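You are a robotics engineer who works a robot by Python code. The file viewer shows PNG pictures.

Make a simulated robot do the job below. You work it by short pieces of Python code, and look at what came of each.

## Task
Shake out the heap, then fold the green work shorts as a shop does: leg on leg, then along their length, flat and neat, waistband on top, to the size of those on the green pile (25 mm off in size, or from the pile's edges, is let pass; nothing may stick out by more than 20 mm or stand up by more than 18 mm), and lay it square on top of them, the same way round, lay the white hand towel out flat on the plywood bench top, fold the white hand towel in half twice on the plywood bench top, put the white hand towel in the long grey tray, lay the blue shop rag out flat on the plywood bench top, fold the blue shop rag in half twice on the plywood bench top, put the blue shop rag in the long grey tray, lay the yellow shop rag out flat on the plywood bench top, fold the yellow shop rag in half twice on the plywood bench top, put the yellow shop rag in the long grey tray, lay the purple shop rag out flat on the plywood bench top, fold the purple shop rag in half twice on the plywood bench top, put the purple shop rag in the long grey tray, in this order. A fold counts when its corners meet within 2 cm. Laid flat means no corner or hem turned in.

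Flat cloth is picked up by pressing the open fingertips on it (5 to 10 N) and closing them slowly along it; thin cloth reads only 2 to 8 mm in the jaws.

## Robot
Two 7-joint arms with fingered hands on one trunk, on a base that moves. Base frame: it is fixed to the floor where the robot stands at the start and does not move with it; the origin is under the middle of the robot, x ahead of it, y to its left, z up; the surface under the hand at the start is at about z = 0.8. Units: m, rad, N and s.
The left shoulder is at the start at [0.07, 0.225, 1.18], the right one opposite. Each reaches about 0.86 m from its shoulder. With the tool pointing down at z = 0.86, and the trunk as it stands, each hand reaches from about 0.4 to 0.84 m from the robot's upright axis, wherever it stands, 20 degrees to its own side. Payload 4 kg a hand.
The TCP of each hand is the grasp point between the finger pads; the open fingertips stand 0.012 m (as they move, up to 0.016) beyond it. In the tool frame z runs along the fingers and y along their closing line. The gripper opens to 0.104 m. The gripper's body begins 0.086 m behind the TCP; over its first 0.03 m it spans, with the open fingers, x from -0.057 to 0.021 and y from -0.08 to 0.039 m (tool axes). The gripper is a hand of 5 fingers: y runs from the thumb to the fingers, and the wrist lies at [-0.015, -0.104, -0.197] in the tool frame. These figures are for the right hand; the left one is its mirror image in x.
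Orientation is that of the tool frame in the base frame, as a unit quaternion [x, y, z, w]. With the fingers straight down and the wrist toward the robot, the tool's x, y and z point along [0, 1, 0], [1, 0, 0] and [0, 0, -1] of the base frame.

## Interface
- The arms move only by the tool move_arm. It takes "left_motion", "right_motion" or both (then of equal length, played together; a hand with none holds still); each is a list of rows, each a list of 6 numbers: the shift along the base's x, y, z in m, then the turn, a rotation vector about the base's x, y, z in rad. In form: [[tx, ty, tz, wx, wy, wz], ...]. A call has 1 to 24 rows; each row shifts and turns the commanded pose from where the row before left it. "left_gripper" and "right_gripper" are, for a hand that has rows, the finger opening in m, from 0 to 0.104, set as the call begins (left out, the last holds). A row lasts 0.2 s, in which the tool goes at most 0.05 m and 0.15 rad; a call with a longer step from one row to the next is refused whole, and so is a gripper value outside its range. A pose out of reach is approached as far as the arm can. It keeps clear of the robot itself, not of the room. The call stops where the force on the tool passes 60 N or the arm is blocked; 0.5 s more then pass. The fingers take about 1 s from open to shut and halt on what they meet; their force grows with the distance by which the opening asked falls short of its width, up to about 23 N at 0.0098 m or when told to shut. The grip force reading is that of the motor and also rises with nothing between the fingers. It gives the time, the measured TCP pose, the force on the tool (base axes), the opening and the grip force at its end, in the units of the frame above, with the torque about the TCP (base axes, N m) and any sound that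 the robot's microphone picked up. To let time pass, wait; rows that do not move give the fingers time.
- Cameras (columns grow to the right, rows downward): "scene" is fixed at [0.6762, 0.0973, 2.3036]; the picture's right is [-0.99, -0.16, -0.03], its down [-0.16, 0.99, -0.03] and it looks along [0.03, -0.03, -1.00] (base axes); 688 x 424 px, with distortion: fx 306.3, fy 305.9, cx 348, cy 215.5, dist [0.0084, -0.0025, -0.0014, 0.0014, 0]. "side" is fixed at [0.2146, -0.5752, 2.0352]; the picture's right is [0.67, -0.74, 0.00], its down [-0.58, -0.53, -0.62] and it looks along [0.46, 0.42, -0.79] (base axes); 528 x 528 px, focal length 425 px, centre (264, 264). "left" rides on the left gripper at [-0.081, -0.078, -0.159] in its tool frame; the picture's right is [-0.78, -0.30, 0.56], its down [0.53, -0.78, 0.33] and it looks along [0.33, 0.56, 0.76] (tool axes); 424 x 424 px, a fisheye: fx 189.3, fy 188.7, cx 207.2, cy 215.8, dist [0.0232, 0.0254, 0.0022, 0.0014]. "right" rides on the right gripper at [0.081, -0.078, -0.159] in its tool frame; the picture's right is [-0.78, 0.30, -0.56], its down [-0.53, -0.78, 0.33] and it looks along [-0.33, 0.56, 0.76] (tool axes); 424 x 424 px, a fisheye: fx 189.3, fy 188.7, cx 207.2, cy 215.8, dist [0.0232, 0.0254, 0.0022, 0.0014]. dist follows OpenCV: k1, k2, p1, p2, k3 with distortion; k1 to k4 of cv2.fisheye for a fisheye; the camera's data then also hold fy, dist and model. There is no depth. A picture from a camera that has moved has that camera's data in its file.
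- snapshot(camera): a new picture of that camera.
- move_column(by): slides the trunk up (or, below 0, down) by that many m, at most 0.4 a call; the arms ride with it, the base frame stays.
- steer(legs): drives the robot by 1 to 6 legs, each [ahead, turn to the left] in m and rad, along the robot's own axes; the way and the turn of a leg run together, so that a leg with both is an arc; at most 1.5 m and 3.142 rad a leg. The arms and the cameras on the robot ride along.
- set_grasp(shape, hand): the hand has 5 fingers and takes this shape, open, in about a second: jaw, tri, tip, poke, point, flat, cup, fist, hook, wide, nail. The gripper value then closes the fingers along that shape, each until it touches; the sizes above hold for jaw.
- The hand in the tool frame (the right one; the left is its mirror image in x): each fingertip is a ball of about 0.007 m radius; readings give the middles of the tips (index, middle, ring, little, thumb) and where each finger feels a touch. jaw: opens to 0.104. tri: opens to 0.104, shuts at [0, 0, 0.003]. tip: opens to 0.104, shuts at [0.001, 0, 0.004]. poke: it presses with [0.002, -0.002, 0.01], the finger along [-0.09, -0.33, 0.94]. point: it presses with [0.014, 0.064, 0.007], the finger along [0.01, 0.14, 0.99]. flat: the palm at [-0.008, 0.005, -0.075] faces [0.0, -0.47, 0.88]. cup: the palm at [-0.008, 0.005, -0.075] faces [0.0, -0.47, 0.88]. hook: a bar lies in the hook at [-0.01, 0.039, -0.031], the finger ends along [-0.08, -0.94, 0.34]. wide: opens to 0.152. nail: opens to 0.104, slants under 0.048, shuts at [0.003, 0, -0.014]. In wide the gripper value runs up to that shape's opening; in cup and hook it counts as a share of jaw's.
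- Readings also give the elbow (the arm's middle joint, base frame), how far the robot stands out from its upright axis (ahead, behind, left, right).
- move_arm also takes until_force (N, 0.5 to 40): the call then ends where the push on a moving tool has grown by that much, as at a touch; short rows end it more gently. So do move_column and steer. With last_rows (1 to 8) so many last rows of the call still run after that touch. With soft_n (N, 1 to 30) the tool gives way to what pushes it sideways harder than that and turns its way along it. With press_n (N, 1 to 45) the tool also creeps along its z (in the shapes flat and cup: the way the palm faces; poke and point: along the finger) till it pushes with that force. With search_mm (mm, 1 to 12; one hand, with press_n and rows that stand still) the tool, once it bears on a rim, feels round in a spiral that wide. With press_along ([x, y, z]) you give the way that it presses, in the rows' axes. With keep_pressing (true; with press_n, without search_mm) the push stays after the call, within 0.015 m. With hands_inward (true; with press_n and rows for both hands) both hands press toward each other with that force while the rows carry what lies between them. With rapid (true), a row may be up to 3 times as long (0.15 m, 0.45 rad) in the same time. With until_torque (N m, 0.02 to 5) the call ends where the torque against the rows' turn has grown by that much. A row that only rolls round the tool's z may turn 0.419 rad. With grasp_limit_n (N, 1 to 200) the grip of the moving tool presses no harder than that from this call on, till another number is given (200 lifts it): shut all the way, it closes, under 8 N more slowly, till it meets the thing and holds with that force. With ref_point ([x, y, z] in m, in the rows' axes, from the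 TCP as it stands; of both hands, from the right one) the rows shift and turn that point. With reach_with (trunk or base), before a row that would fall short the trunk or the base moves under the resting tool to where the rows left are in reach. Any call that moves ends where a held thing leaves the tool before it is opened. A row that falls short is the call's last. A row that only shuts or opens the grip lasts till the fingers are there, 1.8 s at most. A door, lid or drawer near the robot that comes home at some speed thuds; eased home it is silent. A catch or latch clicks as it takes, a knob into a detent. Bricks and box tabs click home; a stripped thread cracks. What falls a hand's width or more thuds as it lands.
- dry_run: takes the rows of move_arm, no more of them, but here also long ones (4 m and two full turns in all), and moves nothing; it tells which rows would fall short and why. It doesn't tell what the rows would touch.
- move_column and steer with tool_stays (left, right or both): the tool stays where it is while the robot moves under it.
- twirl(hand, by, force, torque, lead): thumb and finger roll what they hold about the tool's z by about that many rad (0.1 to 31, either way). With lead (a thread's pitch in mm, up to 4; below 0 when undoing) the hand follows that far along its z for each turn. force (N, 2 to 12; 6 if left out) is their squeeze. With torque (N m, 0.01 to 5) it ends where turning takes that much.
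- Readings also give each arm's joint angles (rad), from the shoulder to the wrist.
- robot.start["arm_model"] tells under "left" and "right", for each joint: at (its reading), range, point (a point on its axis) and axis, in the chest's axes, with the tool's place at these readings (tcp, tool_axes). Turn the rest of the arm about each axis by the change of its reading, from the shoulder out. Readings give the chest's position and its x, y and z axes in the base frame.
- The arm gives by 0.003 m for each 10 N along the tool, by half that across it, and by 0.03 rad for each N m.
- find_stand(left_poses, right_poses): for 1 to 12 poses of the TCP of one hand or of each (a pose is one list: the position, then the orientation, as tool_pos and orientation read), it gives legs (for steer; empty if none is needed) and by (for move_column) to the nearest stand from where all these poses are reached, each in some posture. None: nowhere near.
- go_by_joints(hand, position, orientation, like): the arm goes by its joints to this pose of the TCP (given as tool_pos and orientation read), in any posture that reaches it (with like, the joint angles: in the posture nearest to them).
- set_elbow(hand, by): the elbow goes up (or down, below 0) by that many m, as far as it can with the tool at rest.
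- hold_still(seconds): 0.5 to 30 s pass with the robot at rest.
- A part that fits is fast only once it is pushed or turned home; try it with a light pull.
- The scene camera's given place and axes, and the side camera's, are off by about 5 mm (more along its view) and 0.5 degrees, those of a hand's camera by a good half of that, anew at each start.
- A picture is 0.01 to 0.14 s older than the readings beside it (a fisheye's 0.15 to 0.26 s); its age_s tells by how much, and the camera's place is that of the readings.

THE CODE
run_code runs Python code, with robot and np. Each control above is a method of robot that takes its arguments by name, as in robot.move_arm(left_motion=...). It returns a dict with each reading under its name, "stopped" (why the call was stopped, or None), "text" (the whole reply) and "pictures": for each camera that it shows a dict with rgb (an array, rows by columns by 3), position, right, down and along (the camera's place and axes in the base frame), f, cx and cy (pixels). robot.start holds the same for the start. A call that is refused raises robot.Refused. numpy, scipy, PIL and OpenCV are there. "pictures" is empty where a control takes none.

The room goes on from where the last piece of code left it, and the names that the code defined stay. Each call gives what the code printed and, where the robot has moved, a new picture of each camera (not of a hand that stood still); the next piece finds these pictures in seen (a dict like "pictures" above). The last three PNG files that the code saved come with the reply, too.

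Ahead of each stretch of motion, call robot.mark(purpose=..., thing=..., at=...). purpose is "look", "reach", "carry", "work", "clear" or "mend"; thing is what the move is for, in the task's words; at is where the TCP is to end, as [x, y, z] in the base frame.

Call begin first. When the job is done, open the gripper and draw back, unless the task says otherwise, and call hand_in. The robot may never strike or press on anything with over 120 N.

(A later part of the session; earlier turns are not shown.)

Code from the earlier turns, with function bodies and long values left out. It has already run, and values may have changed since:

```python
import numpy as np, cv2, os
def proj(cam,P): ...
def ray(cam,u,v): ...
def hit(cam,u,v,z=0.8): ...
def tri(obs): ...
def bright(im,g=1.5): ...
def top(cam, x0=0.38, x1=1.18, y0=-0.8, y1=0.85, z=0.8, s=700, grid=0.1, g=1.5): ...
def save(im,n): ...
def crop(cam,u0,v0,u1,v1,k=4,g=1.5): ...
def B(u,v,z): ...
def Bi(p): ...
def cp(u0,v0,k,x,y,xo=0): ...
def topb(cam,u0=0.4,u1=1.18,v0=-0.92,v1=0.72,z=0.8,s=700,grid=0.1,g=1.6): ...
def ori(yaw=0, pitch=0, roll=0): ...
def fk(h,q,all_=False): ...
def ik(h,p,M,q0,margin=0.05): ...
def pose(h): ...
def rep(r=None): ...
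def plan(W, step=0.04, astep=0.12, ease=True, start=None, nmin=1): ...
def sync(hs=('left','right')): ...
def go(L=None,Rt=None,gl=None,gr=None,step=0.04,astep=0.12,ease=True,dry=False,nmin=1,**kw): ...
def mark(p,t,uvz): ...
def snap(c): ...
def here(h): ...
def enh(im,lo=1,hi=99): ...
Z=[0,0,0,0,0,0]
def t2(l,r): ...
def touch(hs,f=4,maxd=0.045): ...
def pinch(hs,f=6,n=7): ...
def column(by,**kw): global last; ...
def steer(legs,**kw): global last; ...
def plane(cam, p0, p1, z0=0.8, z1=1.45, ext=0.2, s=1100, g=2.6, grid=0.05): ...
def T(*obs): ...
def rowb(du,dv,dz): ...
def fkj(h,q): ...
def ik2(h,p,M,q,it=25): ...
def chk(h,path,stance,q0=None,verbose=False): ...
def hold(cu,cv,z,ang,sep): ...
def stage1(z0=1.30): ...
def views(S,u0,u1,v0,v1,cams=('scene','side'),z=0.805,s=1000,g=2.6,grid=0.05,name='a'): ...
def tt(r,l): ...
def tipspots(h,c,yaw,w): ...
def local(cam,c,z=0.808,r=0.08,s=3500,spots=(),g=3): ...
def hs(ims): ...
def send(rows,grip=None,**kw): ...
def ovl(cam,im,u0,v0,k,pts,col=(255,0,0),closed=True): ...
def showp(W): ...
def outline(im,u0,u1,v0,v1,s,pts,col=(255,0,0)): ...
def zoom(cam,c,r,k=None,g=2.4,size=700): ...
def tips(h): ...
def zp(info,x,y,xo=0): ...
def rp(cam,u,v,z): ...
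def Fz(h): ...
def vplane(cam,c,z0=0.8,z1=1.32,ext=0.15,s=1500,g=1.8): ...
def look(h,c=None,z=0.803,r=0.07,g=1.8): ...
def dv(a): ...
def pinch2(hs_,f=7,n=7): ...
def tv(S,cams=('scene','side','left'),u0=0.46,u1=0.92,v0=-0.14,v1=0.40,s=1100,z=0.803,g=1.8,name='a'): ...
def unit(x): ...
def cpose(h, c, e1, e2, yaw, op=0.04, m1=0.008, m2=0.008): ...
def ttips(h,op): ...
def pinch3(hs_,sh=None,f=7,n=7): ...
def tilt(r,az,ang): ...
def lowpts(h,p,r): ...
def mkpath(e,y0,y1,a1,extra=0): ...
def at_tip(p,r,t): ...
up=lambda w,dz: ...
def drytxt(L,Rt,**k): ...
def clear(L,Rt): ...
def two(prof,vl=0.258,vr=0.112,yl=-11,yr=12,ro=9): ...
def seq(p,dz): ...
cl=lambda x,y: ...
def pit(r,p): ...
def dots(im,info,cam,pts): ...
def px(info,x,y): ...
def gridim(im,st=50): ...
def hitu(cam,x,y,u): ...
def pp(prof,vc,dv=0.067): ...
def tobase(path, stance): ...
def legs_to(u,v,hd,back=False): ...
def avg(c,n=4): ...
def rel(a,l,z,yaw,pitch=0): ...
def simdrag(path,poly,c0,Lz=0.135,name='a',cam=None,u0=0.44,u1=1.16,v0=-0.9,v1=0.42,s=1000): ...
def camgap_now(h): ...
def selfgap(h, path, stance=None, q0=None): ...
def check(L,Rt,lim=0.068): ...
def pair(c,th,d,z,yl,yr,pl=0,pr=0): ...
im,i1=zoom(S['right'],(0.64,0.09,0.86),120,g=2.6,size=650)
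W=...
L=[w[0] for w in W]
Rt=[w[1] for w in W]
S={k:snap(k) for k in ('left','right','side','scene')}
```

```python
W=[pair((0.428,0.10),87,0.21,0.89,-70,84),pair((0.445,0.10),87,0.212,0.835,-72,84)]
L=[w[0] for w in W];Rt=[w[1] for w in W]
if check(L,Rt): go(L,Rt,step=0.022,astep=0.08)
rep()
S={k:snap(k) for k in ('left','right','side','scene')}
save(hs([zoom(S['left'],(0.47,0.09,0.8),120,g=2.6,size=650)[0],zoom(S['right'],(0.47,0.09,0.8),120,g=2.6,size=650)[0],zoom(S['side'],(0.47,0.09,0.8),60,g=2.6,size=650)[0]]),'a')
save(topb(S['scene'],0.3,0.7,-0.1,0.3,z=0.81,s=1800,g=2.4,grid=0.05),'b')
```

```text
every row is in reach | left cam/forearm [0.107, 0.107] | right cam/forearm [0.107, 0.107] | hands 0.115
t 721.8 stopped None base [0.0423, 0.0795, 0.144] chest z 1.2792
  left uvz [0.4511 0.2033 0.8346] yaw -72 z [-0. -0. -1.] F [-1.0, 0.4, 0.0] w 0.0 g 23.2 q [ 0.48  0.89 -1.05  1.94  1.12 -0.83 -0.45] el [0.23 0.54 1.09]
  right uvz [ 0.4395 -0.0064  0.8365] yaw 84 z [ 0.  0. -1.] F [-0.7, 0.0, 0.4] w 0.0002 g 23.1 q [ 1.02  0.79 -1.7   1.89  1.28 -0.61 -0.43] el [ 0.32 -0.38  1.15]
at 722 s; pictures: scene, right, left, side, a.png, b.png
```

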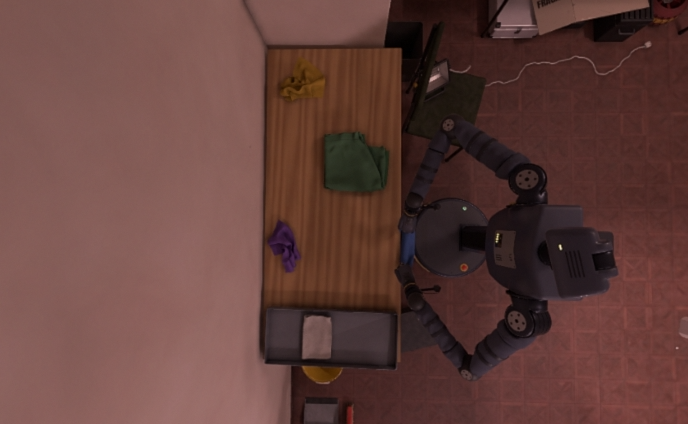

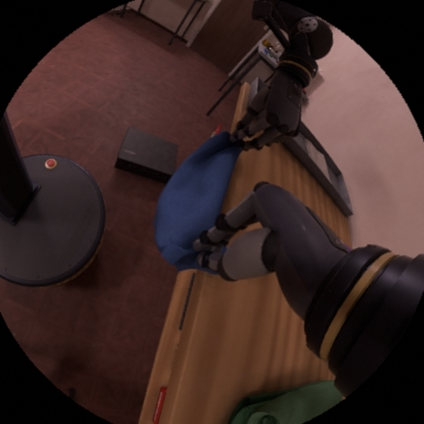

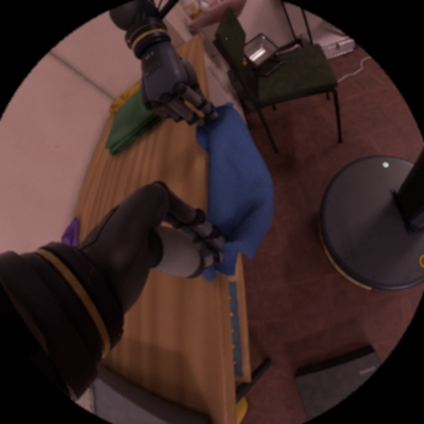

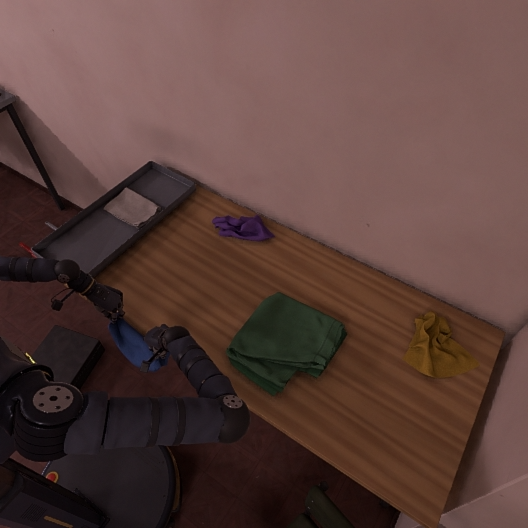

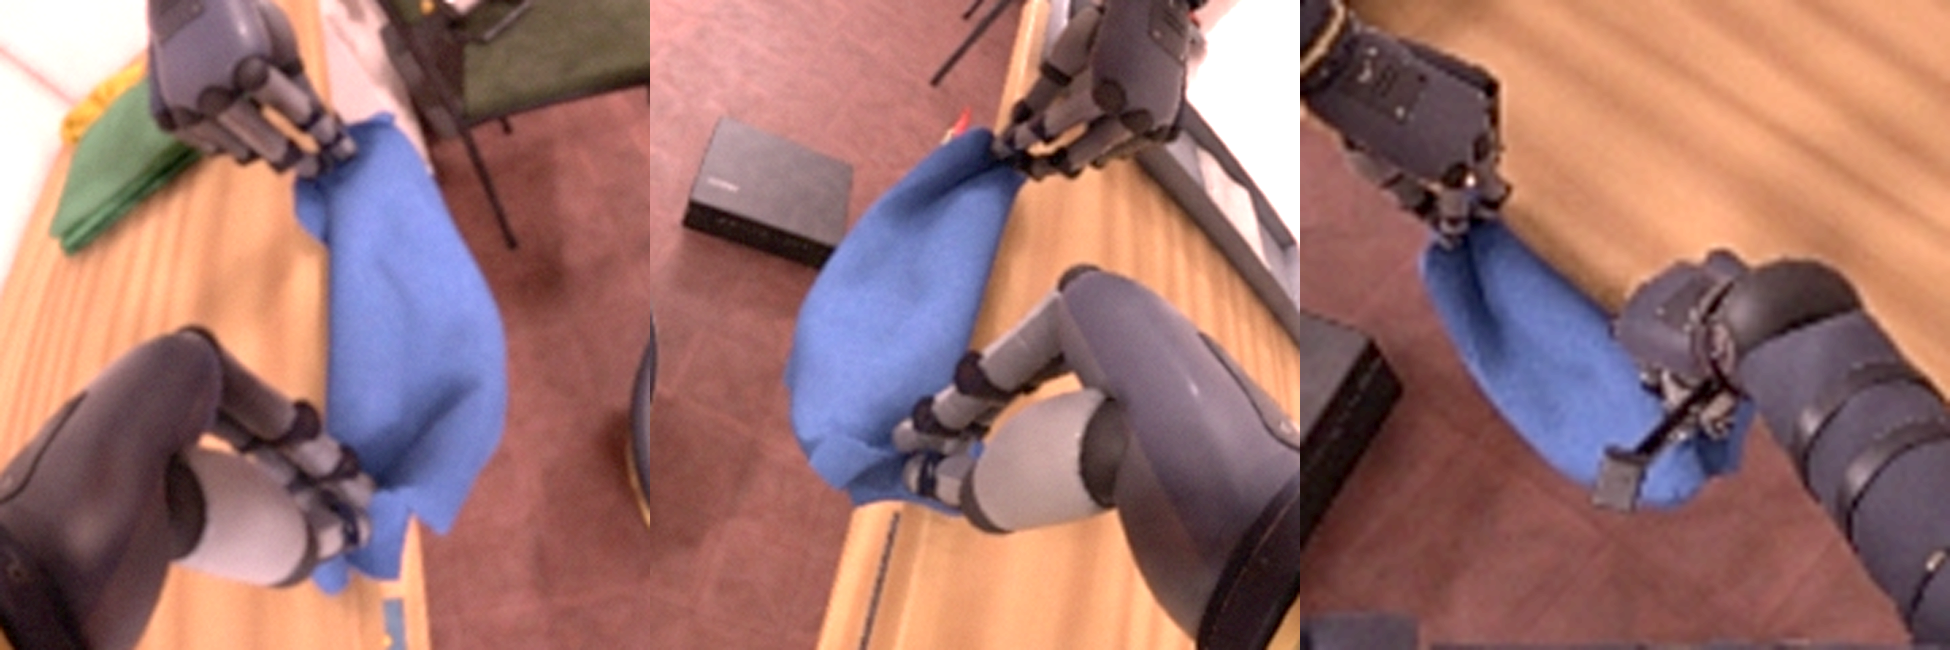

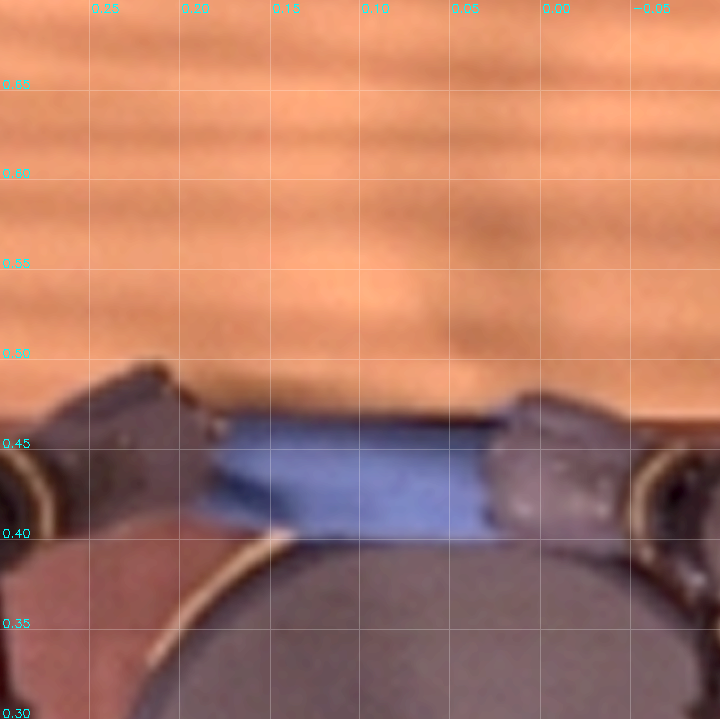

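```python
mark('work','blue shop rag',(0.715,0.205,0.83))
W=[pair((0.50,0.10),87,0.21,0.84,-72,84),pair((0.64,0.10),88,0.21,0.836,-72,85),pair((0.712,0.10),88,0.21,0.828,-72,85)]
L=[w[0] for w in W];Rt=[w[1] for w in W]
if check(L,Rt): go(L,Rt,step=0.026,astep=0.08)
rep()
S={k:snap(k) for k in ('left','right','side','scene')}
tv(S,cams=('scene','side','left','right'),u0=0.46,u1=0.82,v0=-0.10,v1=0.30,s=1200,g=2.4)
```

```text
right hand would fall short: row 8 (row 8: joint 4 at its end (1 is at the shoulder); short by 0.005 m and 0.0 rad; the last pose is in reach with the trunk moved by -0.05 m; with reach_with the robot looks for a place from which the rows are in reach) | left cam/forearm [0.106, 0.097, 0.089] | right cam/forearm [0.107, 0.097, 0.081] | hands 0.116
t 721.8 stopped None base [0.0423, 0.0795, 0.144] chest z 1.2792
  left uvz [0.4511 0.2033 0.8346] yaw -72 z [-0. -0. -1.] F [-1.0, 0.4, 0.0] w 0.0 g 23.2 q [ 0.48  0.89 -1.05  1.94  1.12 -0.83 -0.45] el [0.23 0.54 1.09]
  right uvz [ 0.4395 -0.0064  0.8365] yaw 84 z [ 0.  0. -1.] F [-0.7, 0.0, 0.4] w 0.0002 g 23.1 q [ 1.02  0.79 -1.7   1.89  1.28 -0.61 -0.43] el [ 0.32 -0.38  1.15]
at 722 s; pictures: scene, side, a.png
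```

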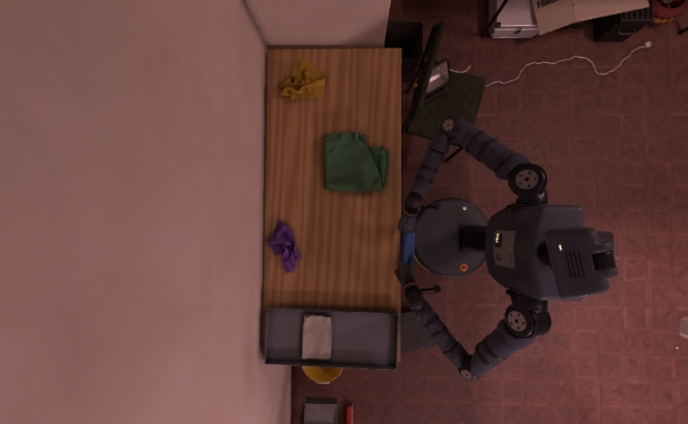

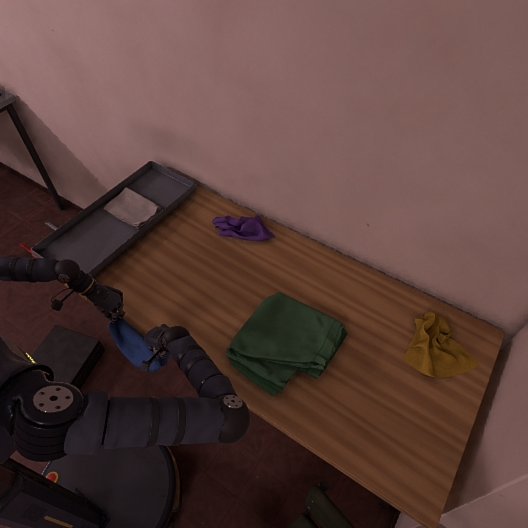

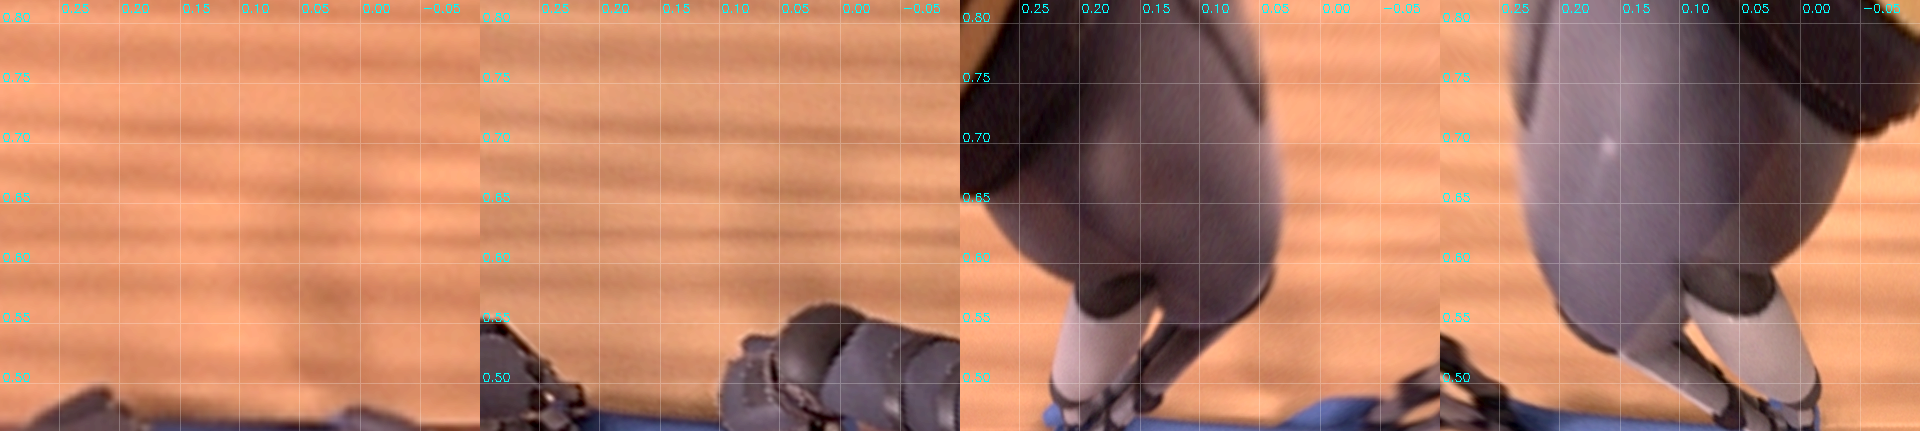

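```python
W=[pair((0.50,0.10),87,0.21,0.84,-72,84),pair((0.62,0.10),85,0.21,0.836,-74,81),pair((0.685,0.10),82,0.21,0.828,-76,77)]
L=[w[0] for w in W];Rt=[w[1] for w in W]
if check(L,Rt): go(L,Rt,step=0.026,astep=0.08)
rep()
S={k:snap(k) for k in ('left','right','side','scene')}
tv(S,cams=('scene','side','left','right'),u0=0.44,u1=0.80,v0=-0.10,v1=0.30,s=1200,g=2.4)
```

```text
every row is in reach | left cam/forearm [0.106, 0.097, 0.087] | right cam/forearm [0.107, 0.103, 0.099] | hands 0.116
t 725.4 stopped None base [0.0423, 0.0795, 0.144] chest z 1.2808
  left uvz [0.6964 0.2048 0.8272] yaw -76 z [ 0.  0. -1.] F [-0.1, 0.1, -0.1] w 0.0 g 22.9 q [ 0.96  0.29 -0.95  0.66  1.53 -1.08 -1.29] el [0.39 0.37 1.11]
  right uvz [ 0.6698 -0.004   0.8301] yaw 77 z [ 0.01  0.   -1.  ] F [0.9, -1.0, 0.3] w 0.0002 g 23.1 q [ 1.08  0.34 -1.46  0.87  1.86 -0.85 -1.12] el [ 0.4  -0.25  1.13]
at 725 s; pictures: scene, right, left, side, a.png
```

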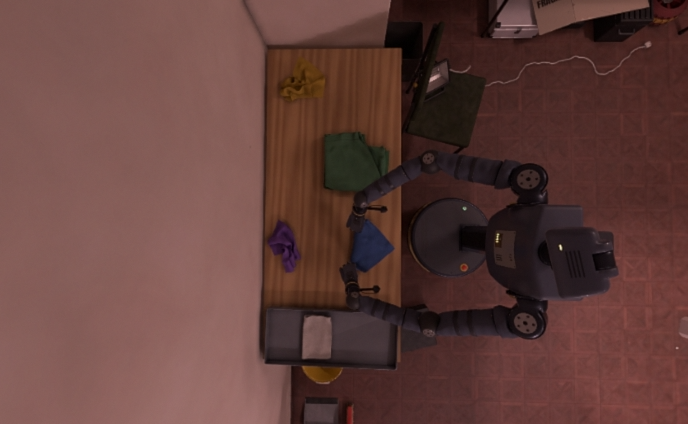

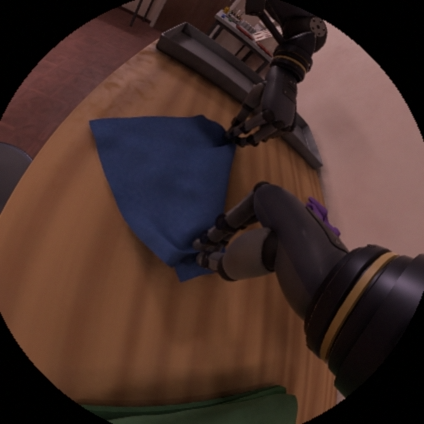

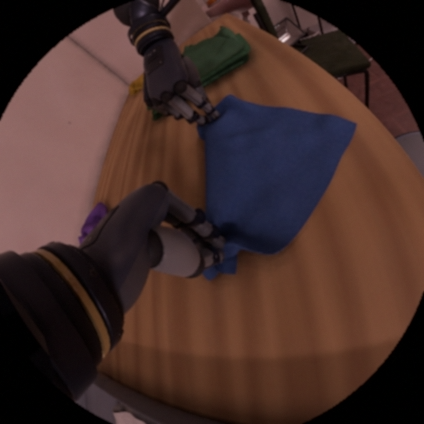

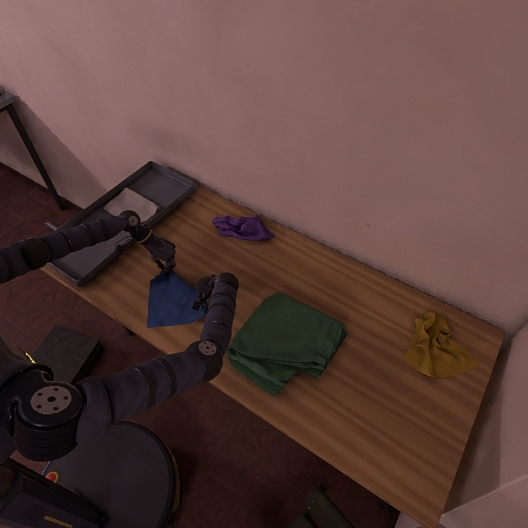

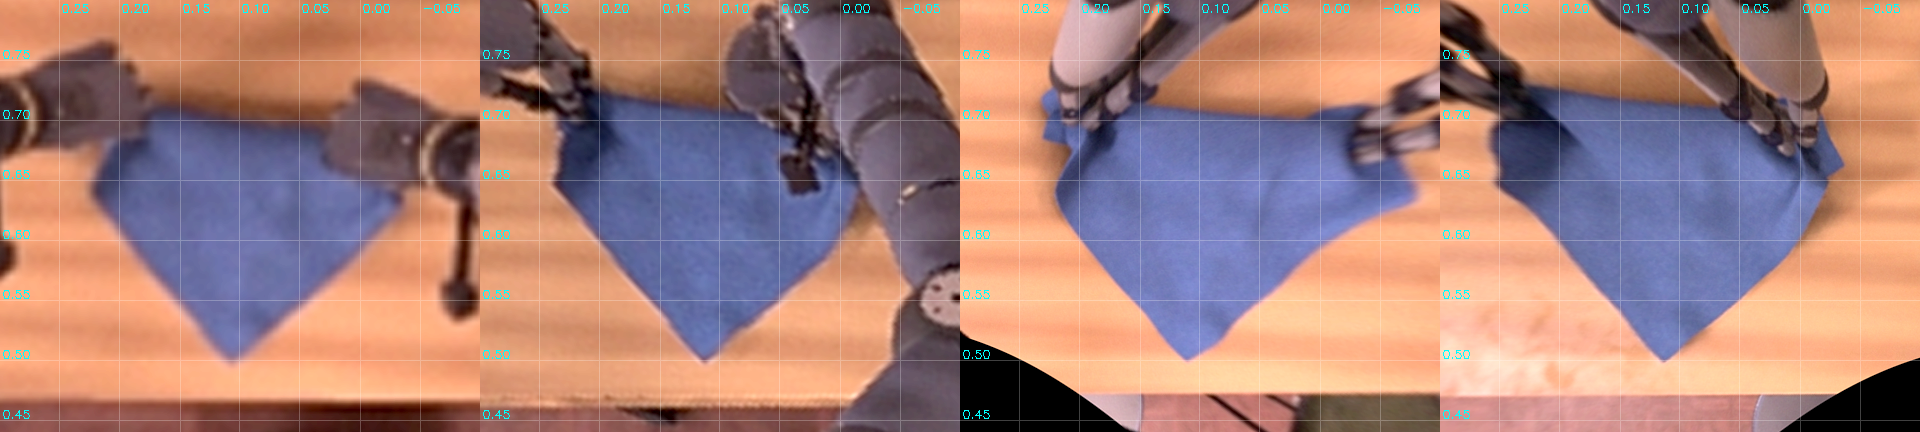

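```python
cD=(0.50,0.112);p,o=cpose('left',cD,(0.14,0.115),(0.12,-0.125),30,op=0.038,m1=0.009,m2=0.009);print(p,o)
mark('reach','blue shop rag',(p[0],p[1],0.815))
send({'left':[Z,Z]},{'left':0.038})
L=[((0.693,0.208,0.865),ori(-72)),((0.60,0.18,0.885),ori(-20)),((p[0],p[1],0.848),ori(30))]
if check(L,None): go(L,step=0.04,astep=0.145)
rep()
cam=snap('left');cr=snap('right');sp=[x[:2] for x in tips('left')[[0,1,4]]]
save(hs([local(cam,(0.55,0.11),z=0.803,r=0.08,s=4400,spots=sp,g=2.8),local(cr,(0.55,0.11),z=0.803,r=0.08,s=4400,spots=sp,g=2.8)]),'a')
```

```text
[0.53570398 0.12422017] [0.0343218 0.0132595]
every row is in reach | left cam/forearm [0.091, 0.1, 0.107] | hands 0.058
t 730.3 stopped None base [0.0423, 0.0795, 0.144] chest z 1.2811
  left uvz [0.5366 0.1247 0.8483] yaw 30 z [-0. -0. -1.] F [-0.1, -0.4, -0.8] w 0.0368 g 0.0 q [ 0.5   0.22 -1.04  1.73 -0.11 -1.76  1.48] el [0.29 0.35 1.  ]
  right uvz [ 0.6709 -0.005   0.8306] yaw 77 z [ 0.01  0.   -1.  ] F [-0.4, 1.0, 0.3] w 0.0002 g 23.5 q [ 1.08  0.34 -1.45  0.86  1.86 -0.85 -1.12] el [ 0.4  -0.25  1.13]
at 730 s; pictures: scene, left, side, a.png
```

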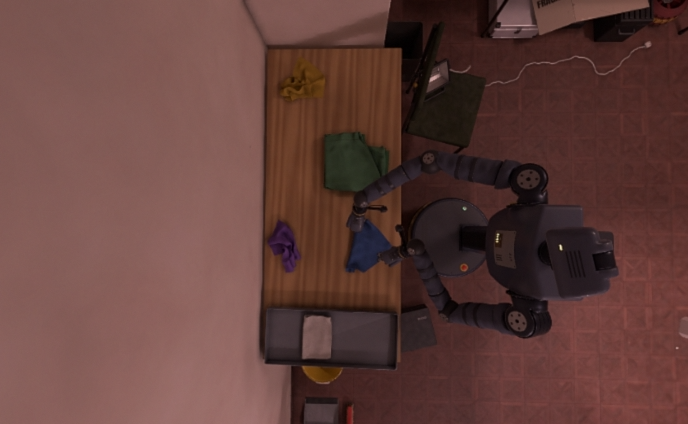

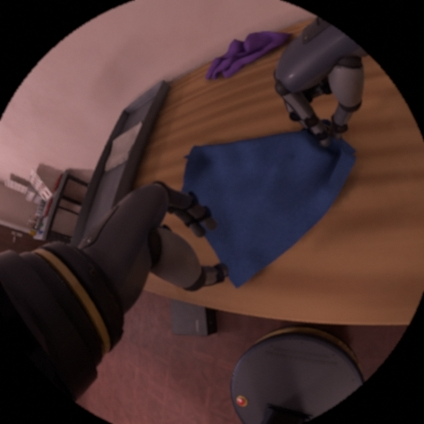

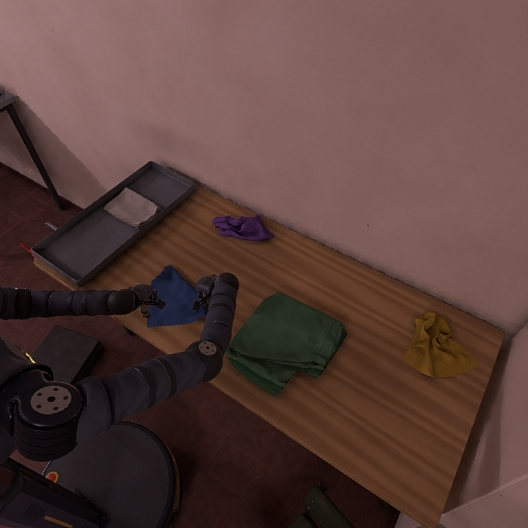

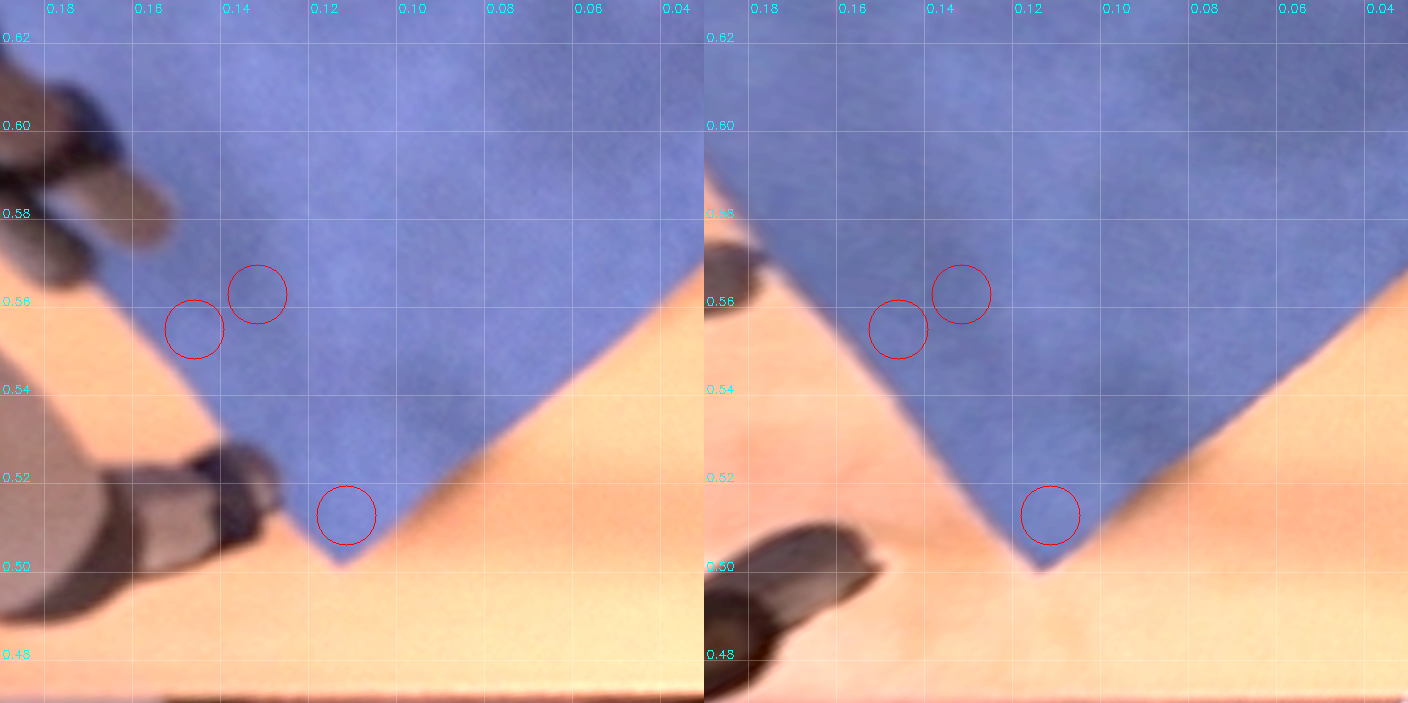

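```python
go(L=[((0.537,0.1245,0.816),ori(30))],step=0.02)
pinch3('left',{'left':(0.004,-0.002)},f=7,n=7)
mark('work','blue shop rag',(0.75,0.17,1.10))
W=[pair((0.612,0.06),134,0.17,0.87,28,75),pair((0.66,0.075),112,0.168,0.98,8,56),pair((0.75,0.085),92,0.168,1.10,-12,38,pl=0,pr=0)]
L=[w[0] for w in W];Rt=[w[1] for w in W]
if check(L,Rt): go(L,Rt,step=0.032,astep=0.1)
rep();print(np.linalg.norm(pose('left')[0]-pose('right')[0]))
S={k:snap(k) for k in ('left','right','side','scene')}
save(hs([zoom(S['left'],(0.75,0.085,0.98),120,g=2.6,size=650)[0],zoom(S['right'],(0.75,0.085,0.98),120,g=2.6,size=650)[0],zoom(S['side'],(0.75,0.085,0.95),65,g=2.6,size=650)[0]]),'a')
save(topb(S['scene'],0.55,0.95,-0.1,0.3,z=0.9,s=1800,g=2.4,grid=0.05),'b')
```

```text
press {'left': 0.8134} {'left': 4.4} {'left': [0.8095, 0.8092, 0.8114]}
 shut {'left': ([0.5432, 0.1213, 0.8134], 0.0, 22.5)}
every row is in reach | left cam/forearm [0.107, 0.107, 0.107] | right cam/forearm [0.101, 0.105, 0.107] | hands 0.036
t 737.6 stopped None base [0.0423, 0.0795, 0.144] chest z 1.2795
  left uvz [0.7463 0.1701 1.0964] yaw -12 z [-0. -0. -1.] F [0.3, 0.3, -1.1] w 0.0 g 23.2 q [ 1.14  0.28 -0.74  1.31  0.63 -1.47  0.43] el [0.42 0.37 1.16]
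  right uvz [7.5210e-01 1.0000e-03 1.1014e+00] yaw 38 z [ 0.  0. -1.] F [0.6, 0.2, -0.1] w 0.0002 g 22.8 q [ 1.61  0.39 -1.58  1.11  1.56 -0.95  0.06] el [ 0.43 -0.26  1.29]
0.16923855943608124
at 738 s; pictures: scene, right, left, side, a.png, b.png
```

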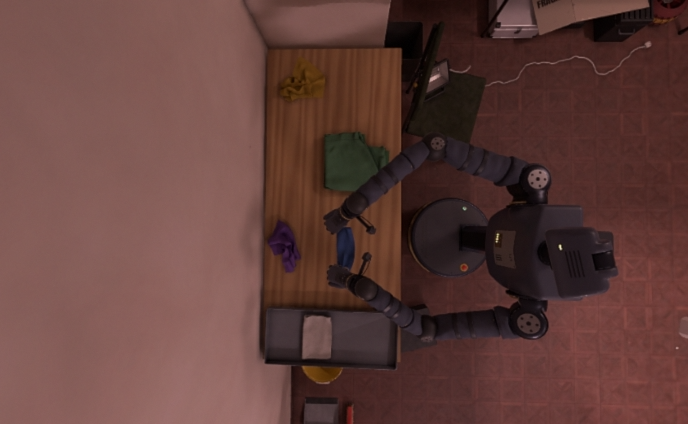

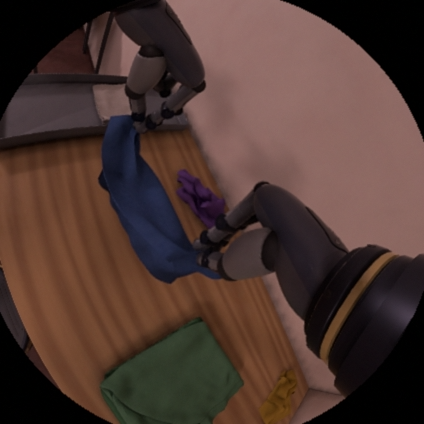

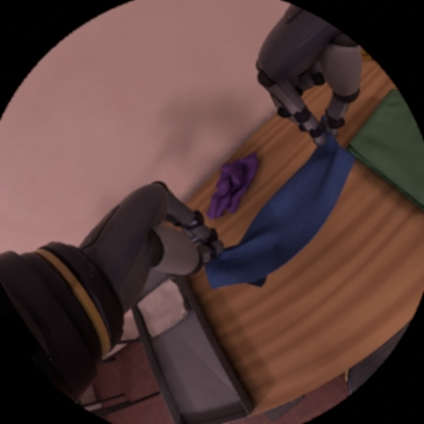

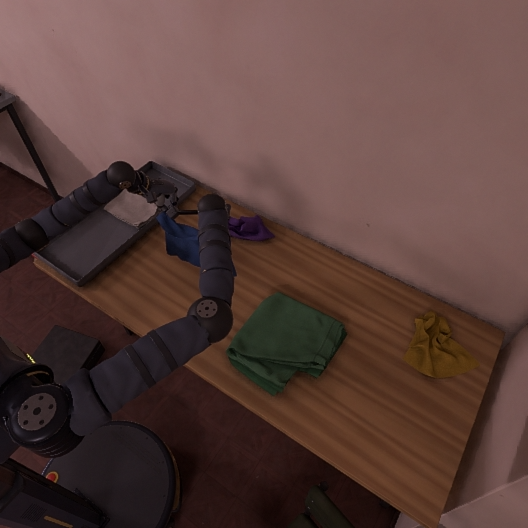

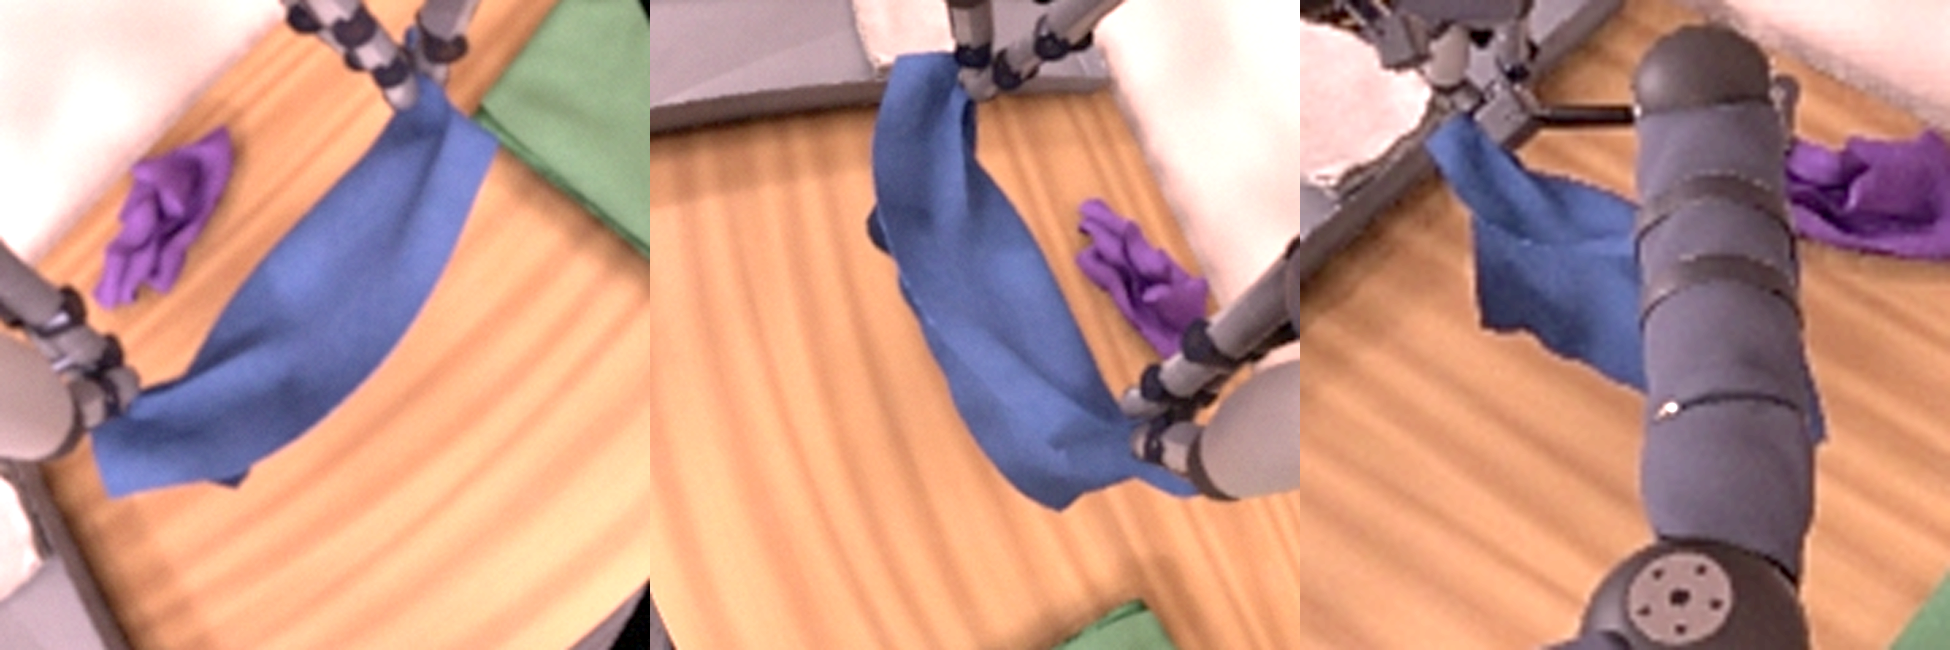

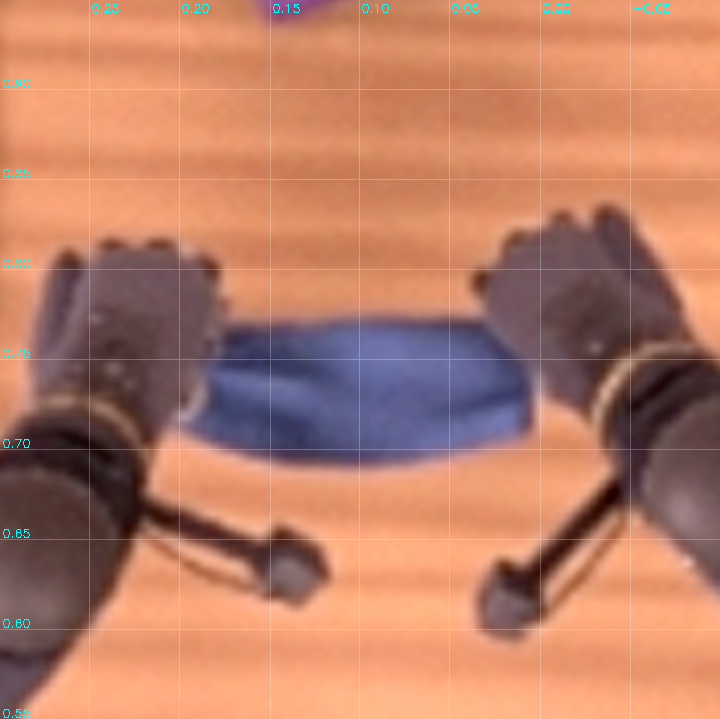

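```python
_,i1=zoom(S['left'],(0.75,0.085,0.98),120,size=650);_,i2=zoom(S['right'],(0.75,0.085,0.98),120,size=650);_,i3=zoom(S['side'],(0.75,0.085,0.95),65,size=650)
print(T((S['left'],*px(i1,238,488)),(S['side'],*px(i3,182,328))))
print(T((S['left'],*px(i1,112,496)),(S['side'],*px(i3,128,150))),T((S['left'],*px(i1,112,496)),(S['right'],*px(i2,247,57))))
print(T((S['left'],*px(i1,497,140)),(S['right'],*px(i2,410,510))))
for z in (0.85,0.87,0.89): print(Bi(hit(S['side'],*px(i3,525,440),z)).round(3),Bi(hit(S['side'],*px(i3,345,388),z)).round(3))
save(zoom(S['side'],(0.75,0.085,0.93),50,g=3.2,size=900)[0],'a')
```

```text
(array([0.7282, 0.2033, 0.8931]), array([0.0046, 0.0046]))
(array([0.7173, 0.1969, 1.0813]), array([0.002, 0.002])) (array([0.7154, 0.1918, 1.089 ]), array([0.0006, 0.0006]))
(array([ 0.723 , -0.0193,  1.057 ]), array([0.0028, 0.0028]))
[ 0.803 -0.03   0.85 ] [0.769 0.103 0.85 ]
[ 0.792 -0.04   0.87 ] [0.759 0.091 0.87 ]
[ 0.78  -0.049  0.89 ] [0.748 0.079 0.89 ]
at 738 s; pictures: a.png
```

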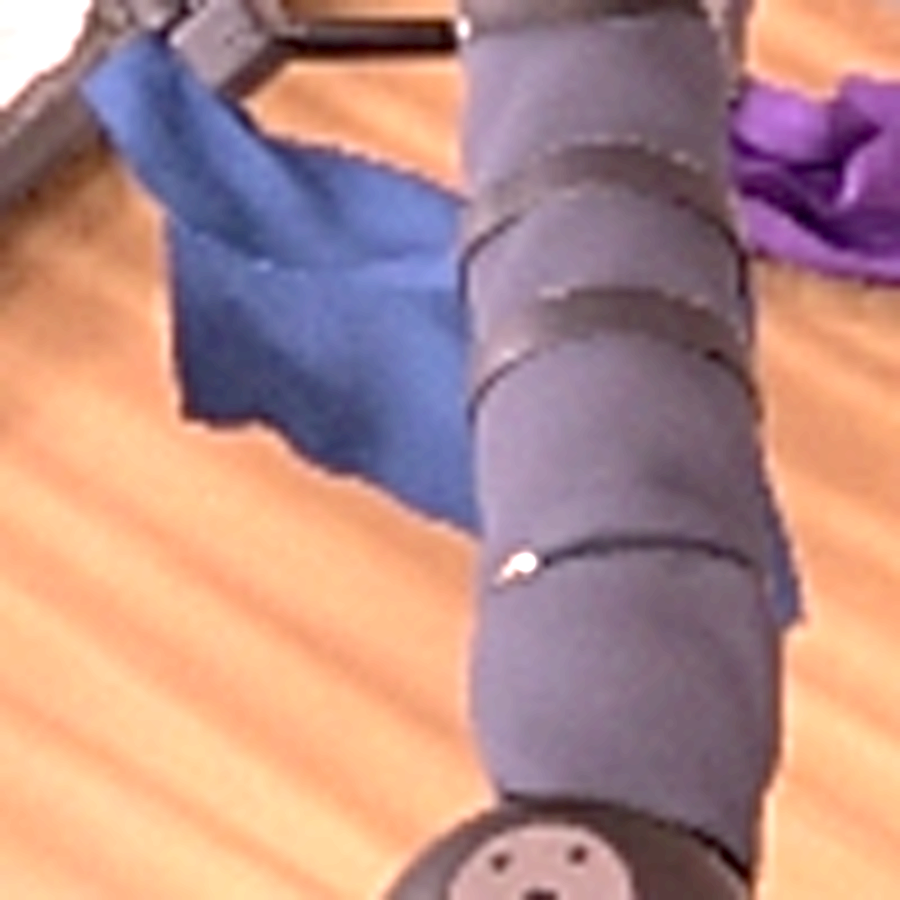

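```python
def two2(prof,vc,d,yl,yr):
    return [((u,vc+d/2,z),pit(ori(yl),p)) for u,z,p in prof],[((u,vc-d/2,z),pit(ori(yr),p)) for u,z,p in prof]
mark('work','blue shop rag',(0.535,0.17,0.822))
L,Rt=two2([(0.785,1.055,14),(0.735,1.008,20),(0.635,0.92,20),(0.548,0.845,12),(0.535,0.823,3)],0.085,0.17,-10,38)
if check(L,Rt): go(L,Rt,step=0.03,astep=0.1)
rep();print(np.linalg.norm(pose('left')[0]-pose('right')[0]))
S={k:snap(k) for k in ('left','right','side','scene')}
tv(S,cams=('scene','side','left','right'),u0=0.45,u1=0.83,v0=-0.10,v1=0.28,s=1250,g=2.4)
```

```text
every row is in reach | left cam/forearm [0.107, 0.107, 0.107, 0.107, 0.107] | right cam/forearm [0.107, 0.107, 0.107, 0.107, 0.107] | hands 0.046
t 742.3 stopped None base [0.0423, 0.0795, 0.144] chest z 1.2796
  left uvz [0.5351 0.1703 0.8221] yaw -10 z [ 0.06 -0.   -1.  ] F [0.1, 0.2, -0.6] w 0.0 g 22.8 q [ 0.34  0.52 -0.92  1.87  0.07 -1.16  0.86] el [0.23 0.45 1.01]
  right uvz [ 0.5352 -0.0026  0.8254] yaw 38 z [ 0.05 -0.   -1.  ] F [-0.3, -0.3, 0.3] w 0.0002 g 22.4 q [ 1.    0.68 -1.7   1.8   0.4  -0.74  0.92] el [ 0.34 -0.35  1.13]
0.17289794677786083
at 742 s; pictures: scene, right, left, side, a.png
```

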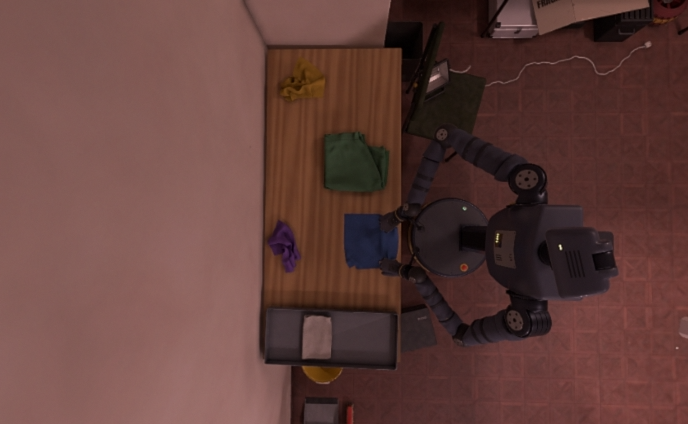

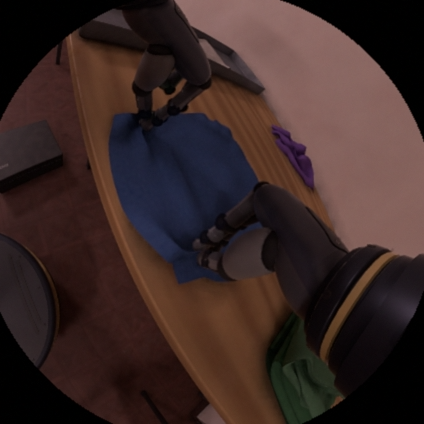

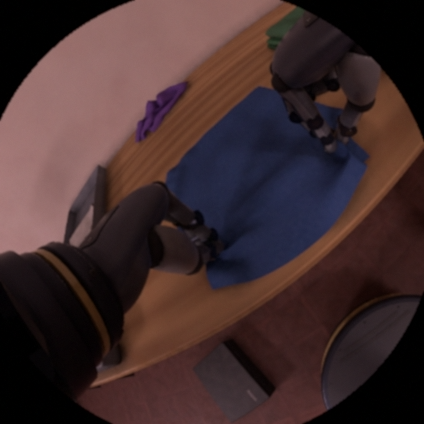

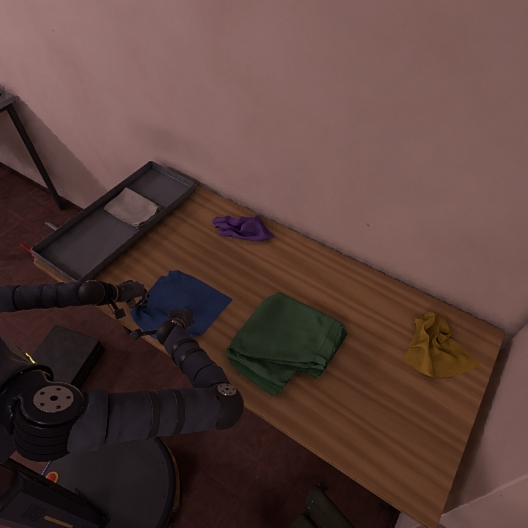

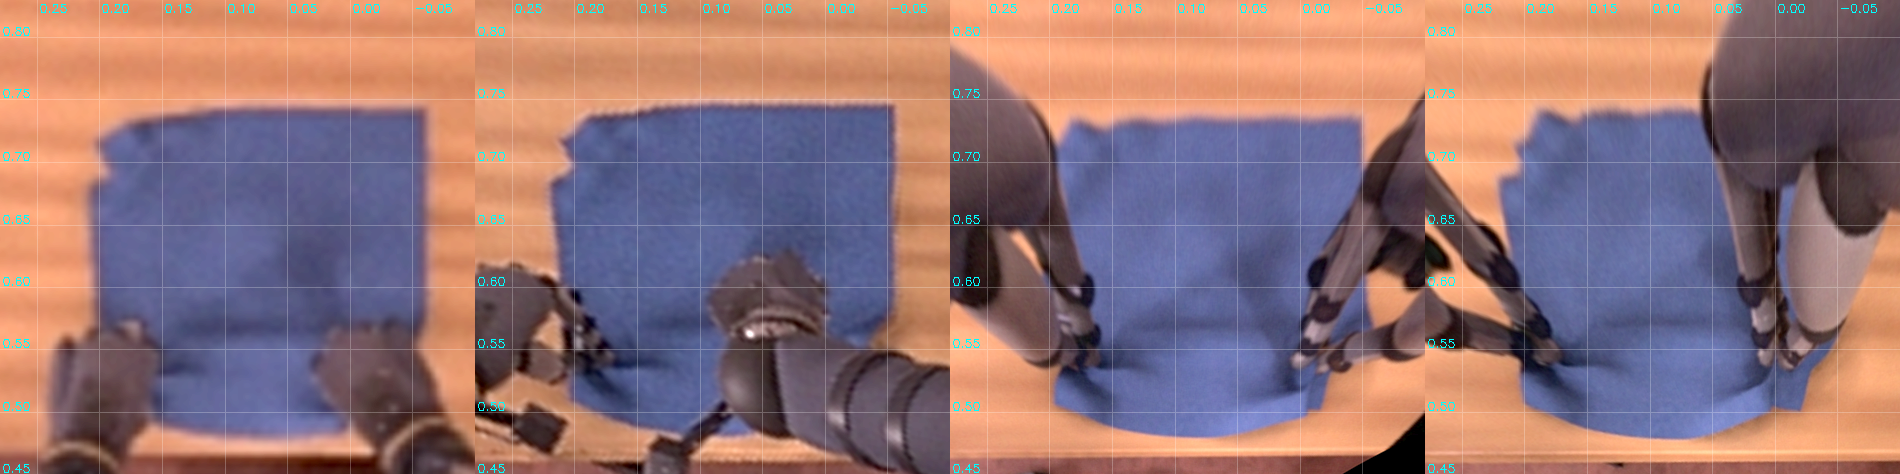

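```python
SB={k:avg(k,3) for k in ('left','right','side','scene')}
c=(0.71,0.19,0.806)
ims=[zoom(SB['left'],c,24,g=3.0,size=480),zoom(SB['right'],c,24,g=3.0,size=480),zoom(SB['side'],c,16,g=3.0,size=480),zoom(SB['scene'],c,12,g=3.0,size=480)]
save(hs([i[0] for i in ims]),'a')
```

```text
at 742 s; pictures: a.png
```

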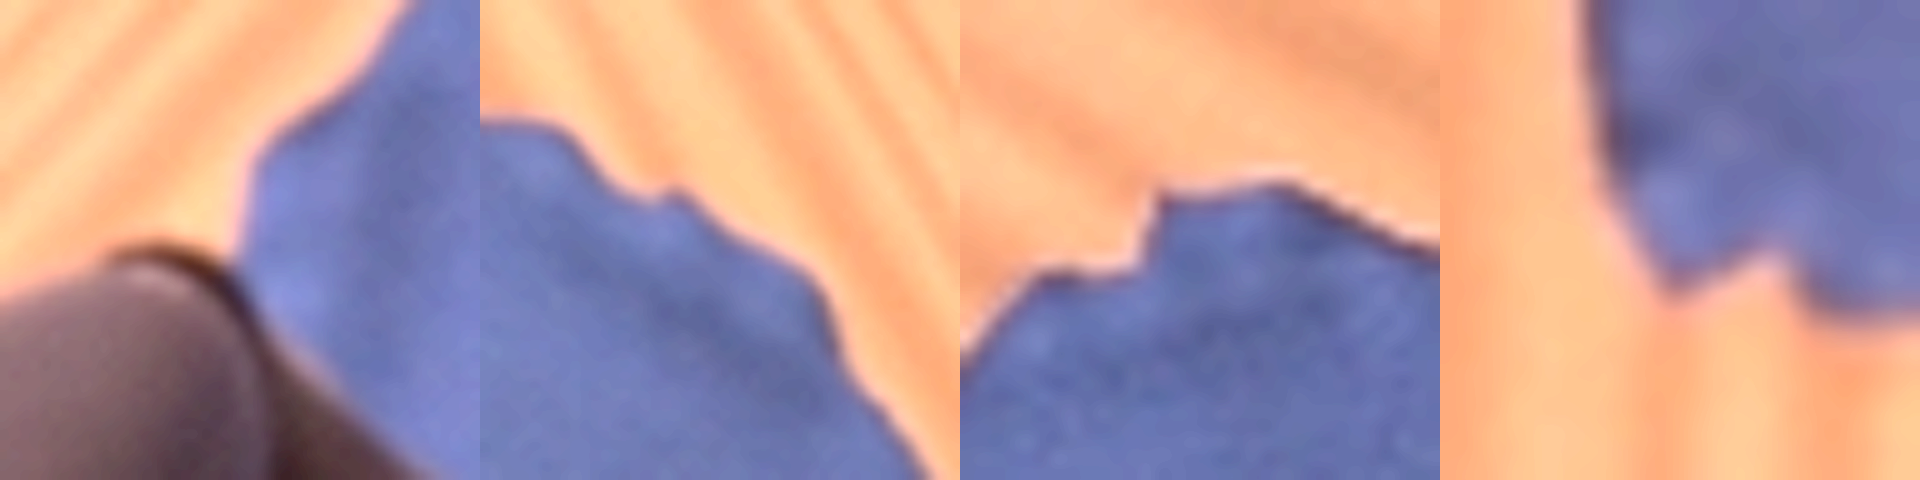

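```python
mark('clear','blue shop rag',(0.53,0.18,0.87))
go([((0.535,0.172,0.8145),ori(-10))],[((0.535,-0.004,0.8145),ori(38))],step=0.01)
print(Fz('left'),Fz('right'))
send({'left':[Z]*3,'right':[Z]*3},{'left':0.046,'right':0.05})
print(Fz('left'),Fz('right'))
go([((0.535,0.174,0.845),ori(-10)),((0.62,0.19,0.875),ori(10))],[((0.535,-0.005,0.845),ori(38)),((0.535,-0.01,0.86),ori(40))],step=0.03)
rep()
S={k:snap(k) for k in ('left','right','side','scene')}
tv(S,cams=('scene','side','left','right'),u0=0.45,u1=0.83,v0=-0.10,v1=0.28,s=1250,g=2.4)
save(hs([zoom(S['left'],(0.71,0.19,0.806),35,g=3.0,size=600)[0],zoom(S['right'],(0.51,-0.02,0.806),55,g=3.0,size=600)[0],zoom(S['left'],(0.50,0.19,0.806),45,g=3.0,size=600)[0]]),'b')
```

```text
0.5 1.9
0.4 -0.4
t 746.3 stopped None base [0.0423, 0.0795, 0.144] chest z 1.2803
  left uvz [0.6221 0.1905 0.8741] yaw 10 z [-0.01 -0.   -1.  ] F [0.1, -0.1, 0.0] w 0.0465 g 0.0 q [ 0.54  0.37 -0.8   1.67  0.12 -1.43  0.96] el [0.3  0.4  1.02]
  right uvz [ 0.5355 -0.0088  0.8582] yaw 40 z [ 0.01 -0.   -1.  ] F [0.4, 0.4, 0.8] w 0.0498 g 0.1 q [ 1.12  0.72 -1.73  1.86  0.6  -0.74  0.83] el [ 0.35 -0.36  1.16]
at 746 s; pictures: scene, right, left, side, a.png, b.png
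```

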